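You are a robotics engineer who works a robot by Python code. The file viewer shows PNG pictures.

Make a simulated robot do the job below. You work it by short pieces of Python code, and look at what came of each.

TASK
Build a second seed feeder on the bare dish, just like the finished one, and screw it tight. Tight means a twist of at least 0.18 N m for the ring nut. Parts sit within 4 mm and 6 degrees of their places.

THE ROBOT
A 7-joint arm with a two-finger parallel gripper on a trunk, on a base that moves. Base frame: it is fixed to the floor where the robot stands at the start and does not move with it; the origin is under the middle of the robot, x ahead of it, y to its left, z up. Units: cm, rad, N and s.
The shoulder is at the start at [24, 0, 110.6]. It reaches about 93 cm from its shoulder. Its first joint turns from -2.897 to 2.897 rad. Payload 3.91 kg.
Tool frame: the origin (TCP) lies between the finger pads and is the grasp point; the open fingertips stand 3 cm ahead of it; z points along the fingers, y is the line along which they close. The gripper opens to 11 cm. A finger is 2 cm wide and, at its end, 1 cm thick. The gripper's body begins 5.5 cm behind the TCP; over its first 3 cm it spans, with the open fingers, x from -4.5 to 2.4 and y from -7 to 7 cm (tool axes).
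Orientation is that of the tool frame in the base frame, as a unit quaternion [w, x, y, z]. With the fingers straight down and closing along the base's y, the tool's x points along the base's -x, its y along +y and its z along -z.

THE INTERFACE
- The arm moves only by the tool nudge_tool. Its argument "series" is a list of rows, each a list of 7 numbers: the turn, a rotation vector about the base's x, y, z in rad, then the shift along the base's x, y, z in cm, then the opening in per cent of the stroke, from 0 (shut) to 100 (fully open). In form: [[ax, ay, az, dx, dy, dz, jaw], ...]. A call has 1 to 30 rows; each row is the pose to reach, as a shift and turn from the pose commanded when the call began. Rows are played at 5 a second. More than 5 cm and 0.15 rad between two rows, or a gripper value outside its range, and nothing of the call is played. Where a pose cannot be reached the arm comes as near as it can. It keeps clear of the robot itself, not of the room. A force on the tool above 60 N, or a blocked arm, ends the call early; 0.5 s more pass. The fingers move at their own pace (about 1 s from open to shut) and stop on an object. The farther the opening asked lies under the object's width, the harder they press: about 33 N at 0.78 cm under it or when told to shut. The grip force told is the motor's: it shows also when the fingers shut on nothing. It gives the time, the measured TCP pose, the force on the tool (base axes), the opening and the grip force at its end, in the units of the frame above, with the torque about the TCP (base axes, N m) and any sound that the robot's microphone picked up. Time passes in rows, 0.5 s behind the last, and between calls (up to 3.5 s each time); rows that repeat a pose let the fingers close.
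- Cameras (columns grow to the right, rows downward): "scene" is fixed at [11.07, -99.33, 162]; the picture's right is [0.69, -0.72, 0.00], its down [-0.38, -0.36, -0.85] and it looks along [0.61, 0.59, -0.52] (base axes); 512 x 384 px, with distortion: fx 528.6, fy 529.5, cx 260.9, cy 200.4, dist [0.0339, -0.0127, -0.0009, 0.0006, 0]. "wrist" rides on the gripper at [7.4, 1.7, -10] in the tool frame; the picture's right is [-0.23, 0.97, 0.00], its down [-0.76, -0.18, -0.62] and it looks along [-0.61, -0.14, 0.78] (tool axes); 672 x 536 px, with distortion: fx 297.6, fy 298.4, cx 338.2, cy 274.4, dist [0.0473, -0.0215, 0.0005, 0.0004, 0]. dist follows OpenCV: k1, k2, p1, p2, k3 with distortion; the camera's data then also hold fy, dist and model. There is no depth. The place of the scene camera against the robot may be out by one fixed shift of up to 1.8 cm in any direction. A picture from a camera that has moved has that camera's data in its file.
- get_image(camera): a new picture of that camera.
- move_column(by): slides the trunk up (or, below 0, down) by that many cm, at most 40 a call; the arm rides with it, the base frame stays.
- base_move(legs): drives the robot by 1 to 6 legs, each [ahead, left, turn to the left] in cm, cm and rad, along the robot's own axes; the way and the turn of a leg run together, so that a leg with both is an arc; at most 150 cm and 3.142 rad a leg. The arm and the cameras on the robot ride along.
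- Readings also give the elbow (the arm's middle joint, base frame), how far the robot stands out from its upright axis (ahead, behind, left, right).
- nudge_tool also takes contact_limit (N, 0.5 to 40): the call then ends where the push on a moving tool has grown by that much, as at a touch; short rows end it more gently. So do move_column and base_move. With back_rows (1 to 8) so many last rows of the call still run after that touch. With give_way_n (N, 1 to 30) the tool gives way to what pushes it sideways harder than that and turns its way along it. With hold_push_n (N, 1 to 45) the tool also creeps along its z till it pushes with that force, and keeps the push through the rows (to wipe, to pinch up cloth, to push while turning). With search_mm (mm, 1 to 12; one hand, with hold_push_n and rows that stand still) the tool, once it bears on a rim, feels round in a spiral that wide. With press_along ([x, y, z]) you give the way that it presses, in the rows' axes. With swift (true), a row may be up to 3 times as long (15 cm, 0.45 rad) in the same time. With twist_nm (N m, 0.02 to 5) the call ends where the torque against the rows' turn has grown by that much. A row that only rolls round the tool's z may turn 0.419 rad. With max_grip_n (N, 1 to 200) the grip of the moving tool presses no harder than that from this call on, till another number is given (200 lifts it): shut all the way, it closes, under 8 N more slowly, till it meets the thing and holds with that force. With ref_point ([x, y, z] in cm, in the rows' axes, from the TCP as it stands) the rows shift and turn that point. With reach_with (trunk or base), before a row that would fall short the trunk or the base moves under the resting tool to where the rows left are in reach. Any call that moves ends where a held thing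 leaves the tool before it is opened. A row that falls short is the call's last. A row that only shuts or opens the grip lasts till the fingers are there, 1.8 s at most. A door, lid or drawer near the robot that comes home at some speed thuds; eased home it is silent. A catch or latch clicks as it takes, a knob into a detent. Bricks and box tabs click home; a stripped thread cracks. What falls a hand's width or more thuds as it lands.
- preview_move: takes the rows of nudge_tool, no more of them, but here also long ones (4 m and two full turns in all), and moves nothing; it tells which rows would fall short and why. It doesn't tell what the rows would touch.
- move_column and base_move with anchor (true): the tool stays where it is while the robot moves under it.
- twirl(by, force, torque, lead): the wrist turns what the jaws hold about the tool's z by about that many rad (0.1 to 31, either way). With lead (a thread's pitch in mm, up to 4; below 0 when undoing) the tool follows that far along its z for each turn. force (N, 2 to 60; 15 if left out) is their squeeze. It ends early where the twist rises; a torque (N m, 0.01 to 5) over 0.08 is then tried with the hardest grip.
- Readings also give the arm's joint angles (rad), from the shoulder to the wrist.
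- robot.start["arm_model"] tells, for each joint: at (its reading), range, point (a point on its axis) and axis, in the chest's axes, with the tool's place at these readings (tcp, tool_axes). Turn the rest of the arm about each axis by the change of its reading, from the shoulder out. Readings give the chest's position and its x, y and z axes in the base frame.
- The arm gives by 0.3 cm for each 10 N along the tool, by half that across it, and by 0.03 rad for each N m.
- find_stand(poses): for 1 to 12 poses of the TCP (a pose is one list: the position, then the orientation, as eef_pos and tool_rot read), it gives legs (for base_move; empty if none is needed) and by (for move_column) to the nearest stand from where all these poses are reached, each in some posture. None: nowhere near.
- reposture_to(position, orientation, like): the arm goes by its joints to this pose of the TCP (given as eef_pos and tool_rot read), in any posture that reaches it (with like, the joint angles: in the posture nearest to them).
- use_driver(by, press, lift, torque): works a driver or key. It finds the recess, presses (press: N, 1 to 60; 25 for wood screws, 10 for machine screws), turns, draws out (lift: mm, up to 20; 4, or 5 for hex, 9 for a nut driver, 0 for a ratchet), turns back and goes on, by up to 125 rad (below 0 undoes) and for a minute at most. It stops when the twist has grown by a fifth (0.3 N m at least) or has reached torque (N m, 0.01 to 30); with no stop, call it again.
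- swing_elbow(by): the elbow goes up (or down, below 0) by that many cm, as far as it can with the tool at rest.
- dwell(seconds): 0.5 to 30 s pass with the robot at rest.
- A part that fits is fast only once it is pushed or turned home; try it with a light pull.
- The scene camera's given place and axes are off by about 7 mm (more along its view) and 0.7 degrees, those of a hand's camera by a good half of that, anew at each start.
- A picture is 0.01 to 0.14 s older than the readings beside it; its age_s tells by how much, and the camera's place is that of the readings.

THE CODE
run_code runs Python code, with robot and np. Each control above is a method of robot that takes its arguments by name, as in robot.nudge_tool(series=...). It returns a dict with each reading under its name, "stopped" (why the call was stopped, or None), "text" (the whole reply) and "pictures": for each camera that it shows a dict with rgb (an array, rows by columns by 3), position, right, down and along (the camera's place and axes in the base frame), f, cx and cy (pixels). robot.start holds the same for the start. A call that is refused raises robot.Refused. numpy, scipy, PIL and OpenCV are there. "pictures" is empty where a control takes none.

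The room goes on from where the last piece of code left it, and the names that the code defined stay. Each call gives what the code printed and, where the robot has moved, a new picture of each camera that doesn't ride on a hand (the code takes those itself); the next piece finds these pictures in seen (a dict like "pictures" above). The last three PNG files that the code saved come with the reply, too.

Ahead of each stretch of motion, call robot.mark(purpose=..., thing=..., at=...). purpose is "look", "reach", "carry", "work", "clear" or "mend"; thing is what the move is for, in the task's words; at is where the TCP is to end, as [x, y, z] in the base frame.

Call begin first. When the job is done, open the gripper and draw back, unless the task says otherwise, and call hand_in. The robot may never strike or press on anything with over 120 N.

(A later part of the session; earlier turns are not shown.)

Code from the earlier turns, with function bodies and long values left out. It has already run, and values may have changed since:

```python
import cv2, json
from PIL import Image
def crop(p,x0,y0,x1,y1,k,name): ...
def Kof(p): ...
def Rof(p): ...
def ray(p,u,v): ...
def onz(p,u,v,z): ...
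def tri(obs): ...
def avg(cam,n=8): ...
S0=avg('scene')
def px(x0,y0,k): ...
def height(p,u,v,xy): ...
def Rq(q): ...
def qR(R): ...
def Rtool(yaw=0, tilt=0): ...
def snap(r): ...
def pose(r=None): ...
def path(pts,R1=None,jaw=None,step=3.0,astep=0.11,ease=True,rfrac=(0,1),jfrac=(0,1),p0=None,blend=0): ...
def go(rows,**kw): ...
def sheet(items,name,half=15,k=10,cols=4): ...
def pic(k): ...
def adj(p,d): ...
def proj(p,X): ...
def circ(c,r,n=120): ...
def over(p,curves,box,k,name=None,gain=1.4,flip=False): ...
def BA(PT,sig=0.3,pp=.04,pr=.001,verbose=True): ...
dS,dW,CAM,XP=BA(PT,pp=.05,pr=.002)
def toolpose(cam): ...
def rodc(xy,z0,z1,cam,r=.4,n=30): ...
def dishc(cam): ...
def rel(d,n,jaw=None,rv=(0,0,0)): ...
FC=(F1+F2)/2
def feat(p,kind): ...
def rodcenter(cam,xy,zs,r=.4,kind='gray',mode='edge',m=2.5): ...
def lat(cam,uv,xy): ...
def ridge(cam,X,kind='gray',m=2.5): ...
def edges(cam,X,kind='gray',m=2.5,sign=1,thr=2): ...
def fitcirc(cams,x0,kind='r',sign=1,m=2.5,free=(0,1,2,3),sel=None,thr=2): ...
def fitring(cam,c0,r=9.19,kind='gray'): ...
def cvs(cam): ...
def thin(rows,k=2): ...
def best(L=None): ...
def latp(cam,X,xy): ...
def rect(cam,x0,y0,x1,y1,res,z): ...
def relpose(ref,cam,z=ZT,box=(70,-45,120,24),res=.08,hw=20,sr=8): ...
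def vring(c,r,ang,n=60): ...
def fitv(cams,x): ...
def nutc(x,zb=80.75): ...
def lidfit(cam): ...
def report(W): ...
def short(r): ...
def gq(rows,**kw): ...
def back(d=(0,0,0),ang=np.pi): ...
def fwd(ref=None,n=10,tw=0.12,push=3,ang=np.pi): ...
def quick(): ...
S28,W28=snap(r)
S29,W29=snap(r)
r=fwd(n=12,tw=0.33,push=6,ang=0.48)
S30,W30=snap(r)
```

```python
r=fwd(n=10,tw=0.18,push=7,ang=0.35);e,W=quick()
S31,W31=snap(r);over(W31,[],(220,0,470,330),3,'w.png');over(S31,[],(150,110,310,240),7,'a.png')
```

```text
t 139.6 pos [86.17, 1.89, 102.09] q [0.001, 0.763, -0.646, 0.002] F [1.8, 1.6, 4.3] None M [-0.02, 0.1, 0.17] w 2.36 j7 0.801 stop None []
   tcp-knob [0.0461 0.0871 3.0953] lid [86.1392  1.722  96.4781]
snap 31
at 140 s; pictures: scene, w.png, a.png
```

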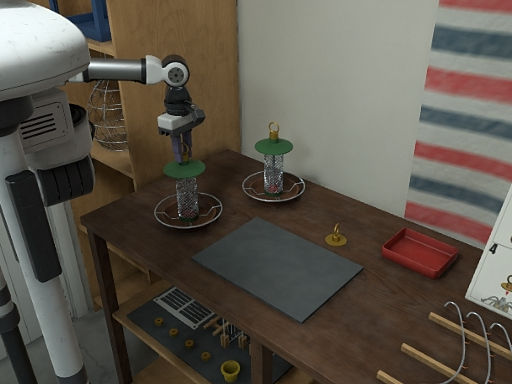

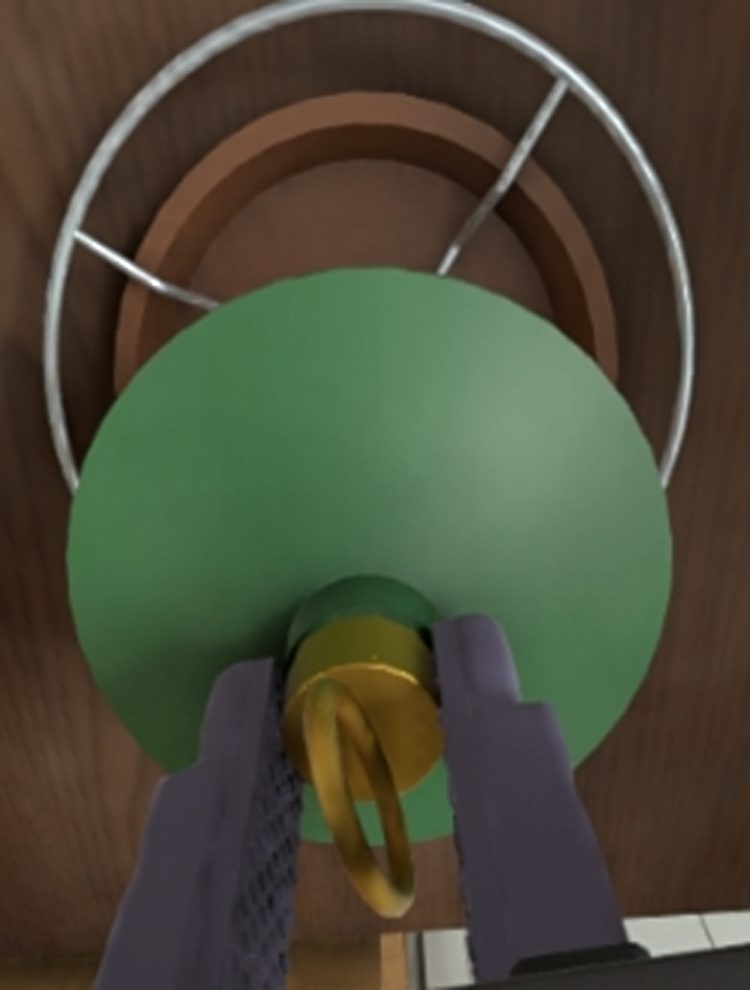

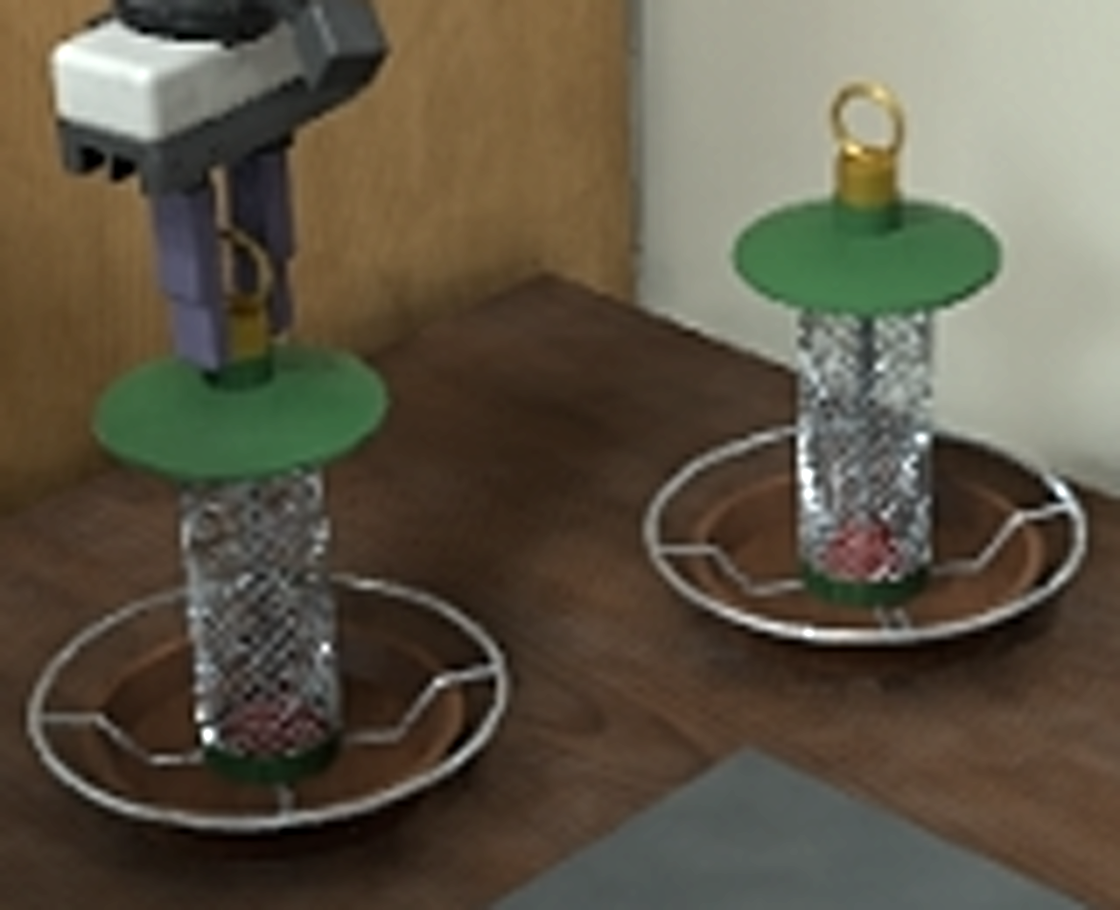

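```python
r=fwd(n=12,tw=0.17,push=7,ang=0.6);e,W=quick()
S32,W32=snap(r);over(W32,[],(220,0,470,330),3,'w.png');over(S32,[],(150,110,310,240),7,'a.png')
```

```text
t 142.8 pos [86.28, 1.88, 102.17] q [0.001, -0.54, 0.841, 0.001] F [3.9, 0.1, 6.8] None M [0.03, 0.1, 0.24] w 2.36 j7 1.384 stop None []
   tcp-knob [0.0793 0.0542 3.0941] lid [86.1057  1.7119 96.4474]
snap 32
at 143 s; pictures: scene, w.png, a.png
```

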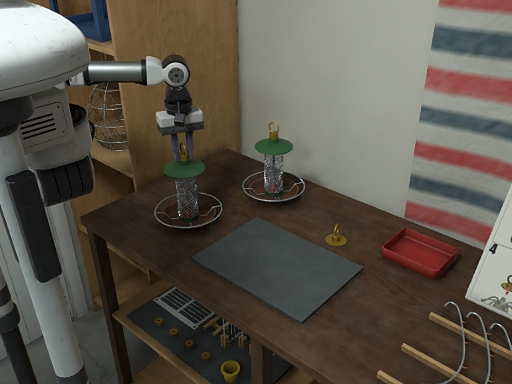

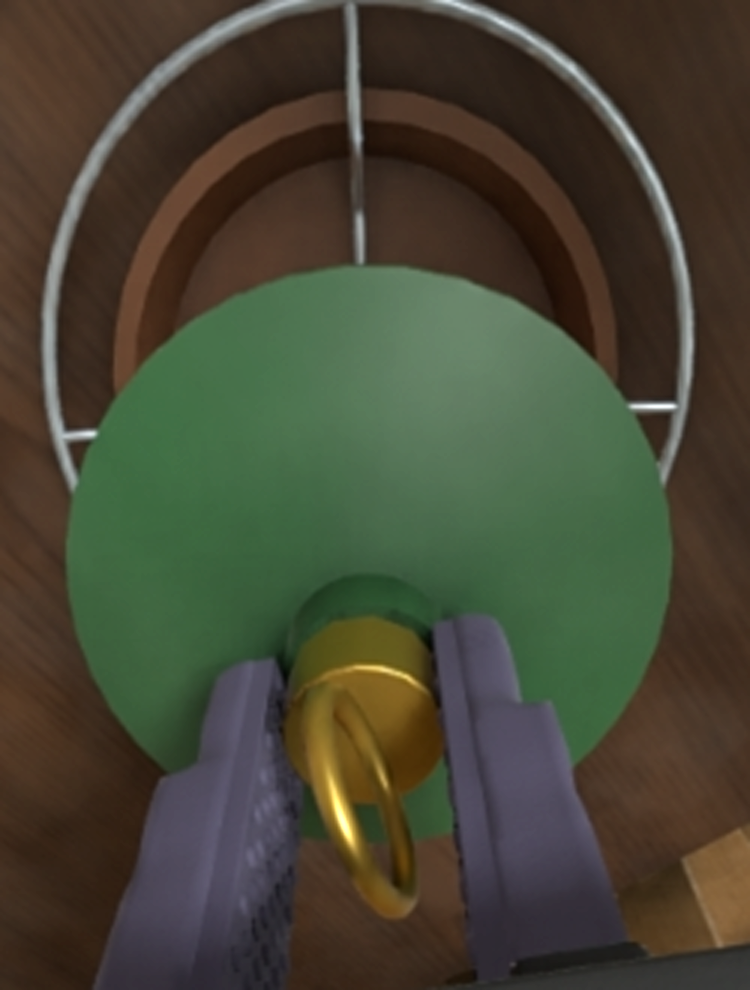

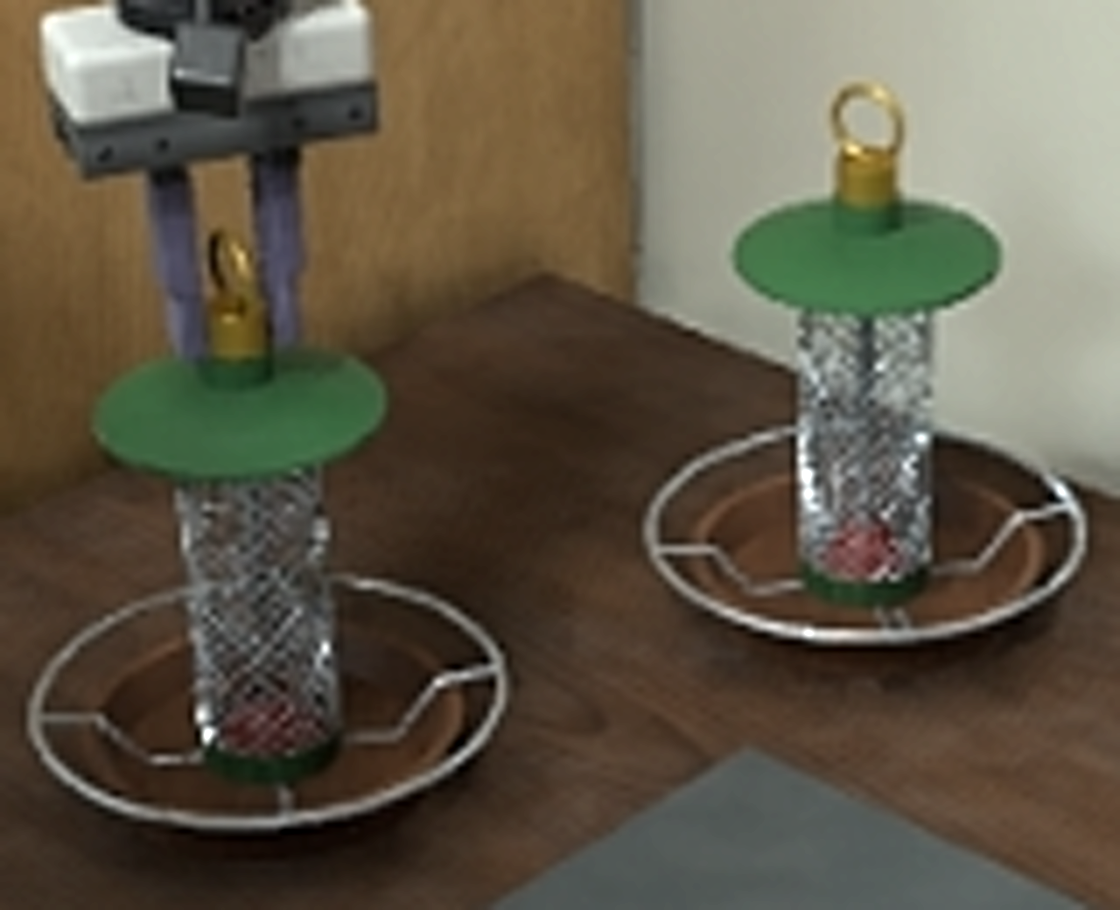

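```python
r=fwd(n=11,tw=0.15,push=7,ang=0.55);e,W=quick()
S33,W33=snap(r);over(W33,[],(220,0,470,330),3,'w.png');over(S33,[],(150,110,310,240),7,'a.png')
```

```text
t 146.1 pos [86.39, 1.85, 102.09] q [0.002, -0.291, 0.957, 0.0] F [3.7, -0.6, 7.1] None M [0.0, 0.11, 0.3] w 2.36 j7 1.925 stop None []
   tcp-knob [0.0989 0.0485 3.091 ] lid [86.1743  1.7004 96.5442]
snap 33
at 146 s; pictures: scene, w.png, a.png
```

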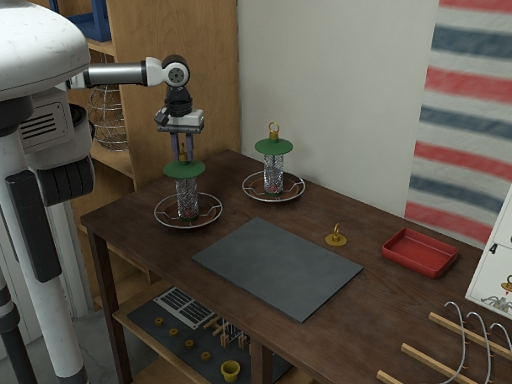

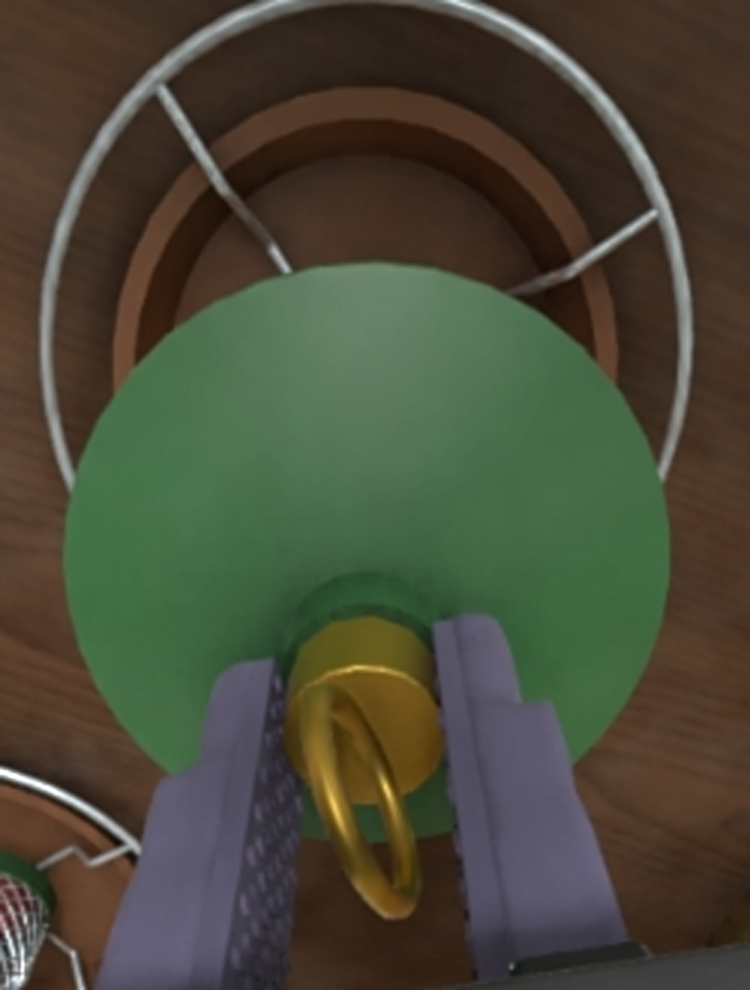

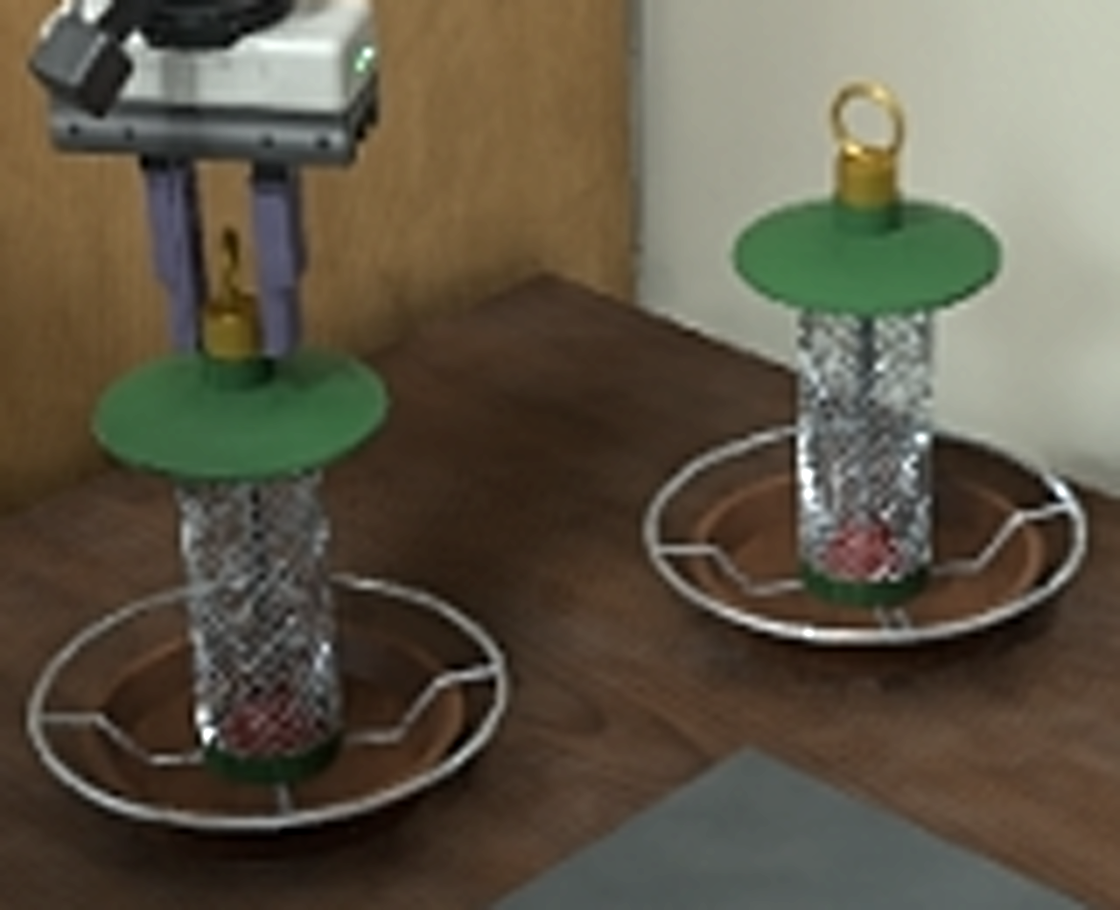

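```python
robot.mark(purpose='clear',thing='ring nut',at=[78,-2,113])
r=gq([[0,0,0,0,0,0.3,55]]*3)
P0=pose()[0]
rows=path([P0+[0,0,9],[78,-2,113]],None,80,blend=3,step=3)
pv=robot.preview_move(series=rows)['text'];print(pv)
if r['width']>4 and 'fall short' not in pv: r=go(rows)
S34,W34=snap(r);s34=adj(S34,dS);c34=adj(W34,dW)
l=lidfit(c34);print('roof',l)
def model(xy): return [circ([*xy,83.6],9.2,60),circ([*xy,96.42],5.47,40),circ([*xy,81.2],2.8,20),circ([*xy,100.5],1.2,12),[[*xy,103.8]]]
over(s34,model([86.2,1.7])+model(FC[:2]),(145,110,315,240),7,'a.png');over(W34,[],(0,0,672,400),2,'w.png')
df=np.abs(S34['rgb'].astype(float)/S34['rgb'][:100,260:420].mean()-S0['rgb']/S0['rgb'][:100,260:420].mean()).mean(2)
Image.fromarray(cv2.resize(np.clip(df*600,0,255).astype(np.uint8),None,fx=2,fy=2)).save('b.png')
```

```text
t 146.8 pos [86.17, 1.82, 102.06] q [-0.001, -0.287, 0.958, 0.002] F [0.0, 0.5, -0.1] [-0.38, -0.54, 0.29] M [0.03, 0.0, 0.03] w 6.01 j7 1.936 stop None []
every row is in reach
clock: 149.2
eef_pos: [77.76, -1.97, 113.11]
tool_rot: [0.0, -0.287, 0.958, 0.001]
contact_force: [0.4, 0.6, 0.1]
moment: [0.01, -0.02, -0.05]
width: 8.91
grasp_force: 0.1
joint angles: [-1.571, 1.861, 1.192, 2.227, 1.11, 1.679, 1.822]
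elbow: [49.28, 19.61, 128.16]
joints allow a turn about the tool's z of: [1.222, -0.524]
snap 34
roof (array([85.9855,  1.6962, 96.7118,  5.47  ]), [169], 0.101)
at 149 s; pictures: scene, a.png, w.png, b.png
```

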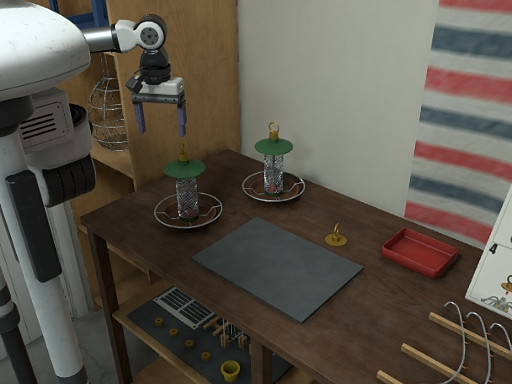

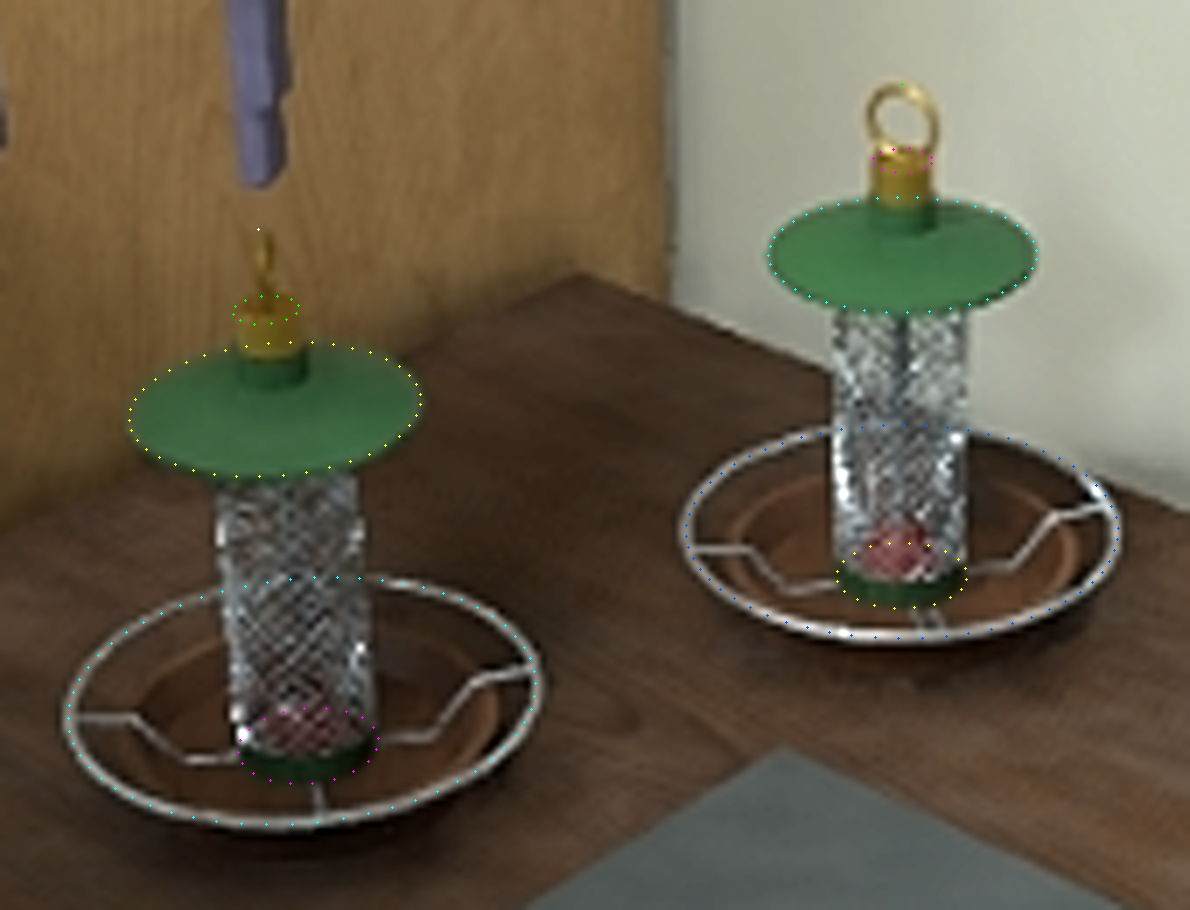

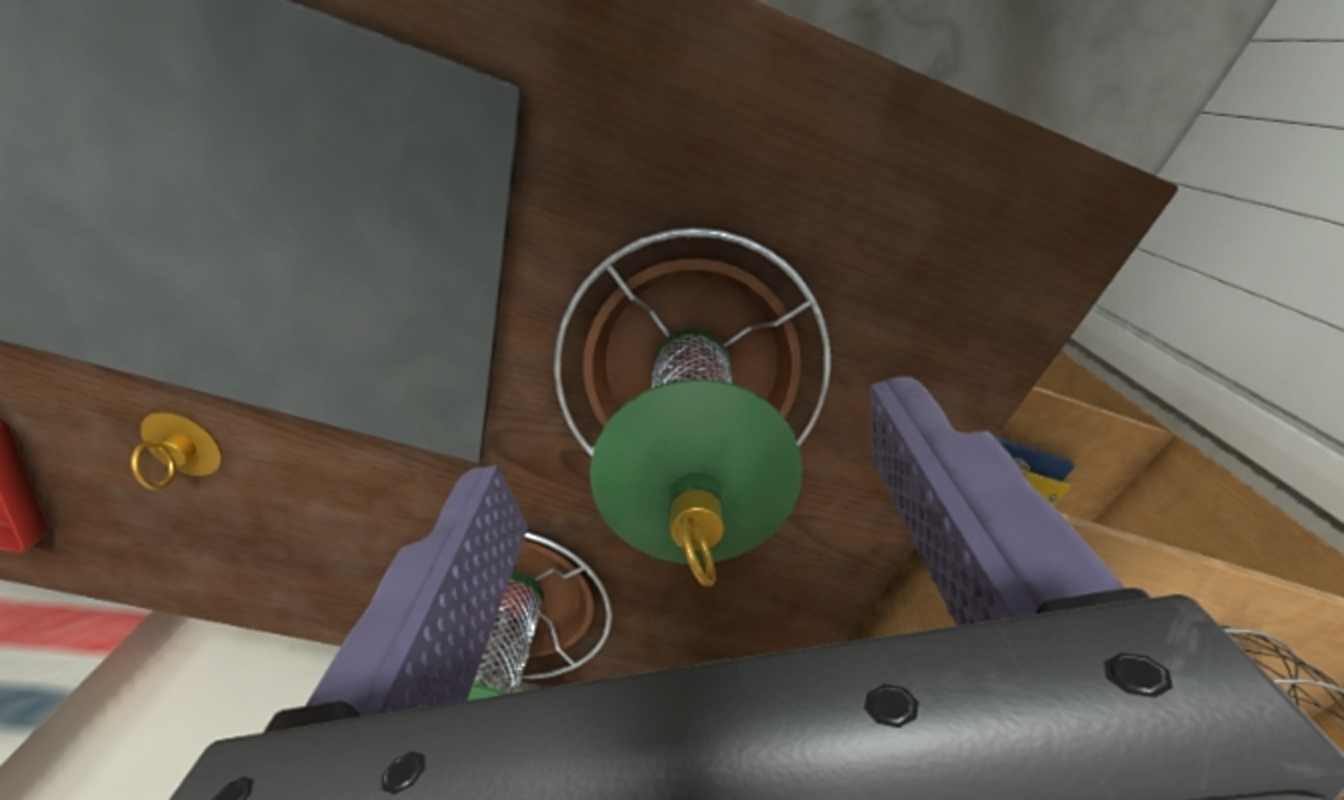

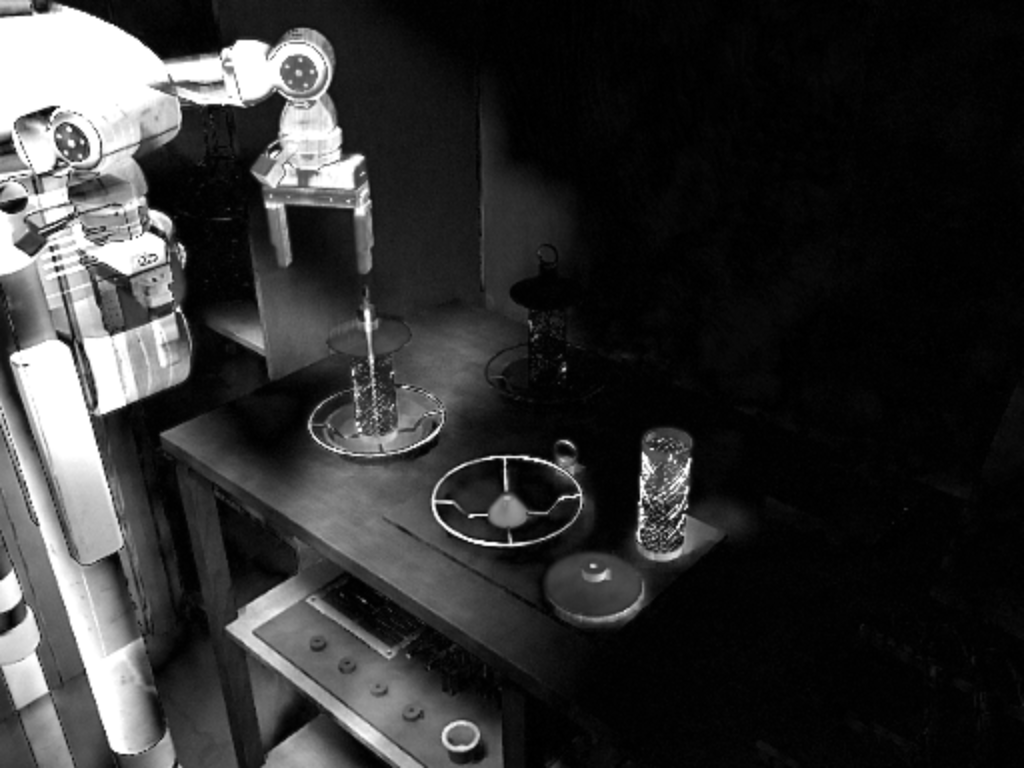

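Request:
hand_in()

```text
Handed in.
```

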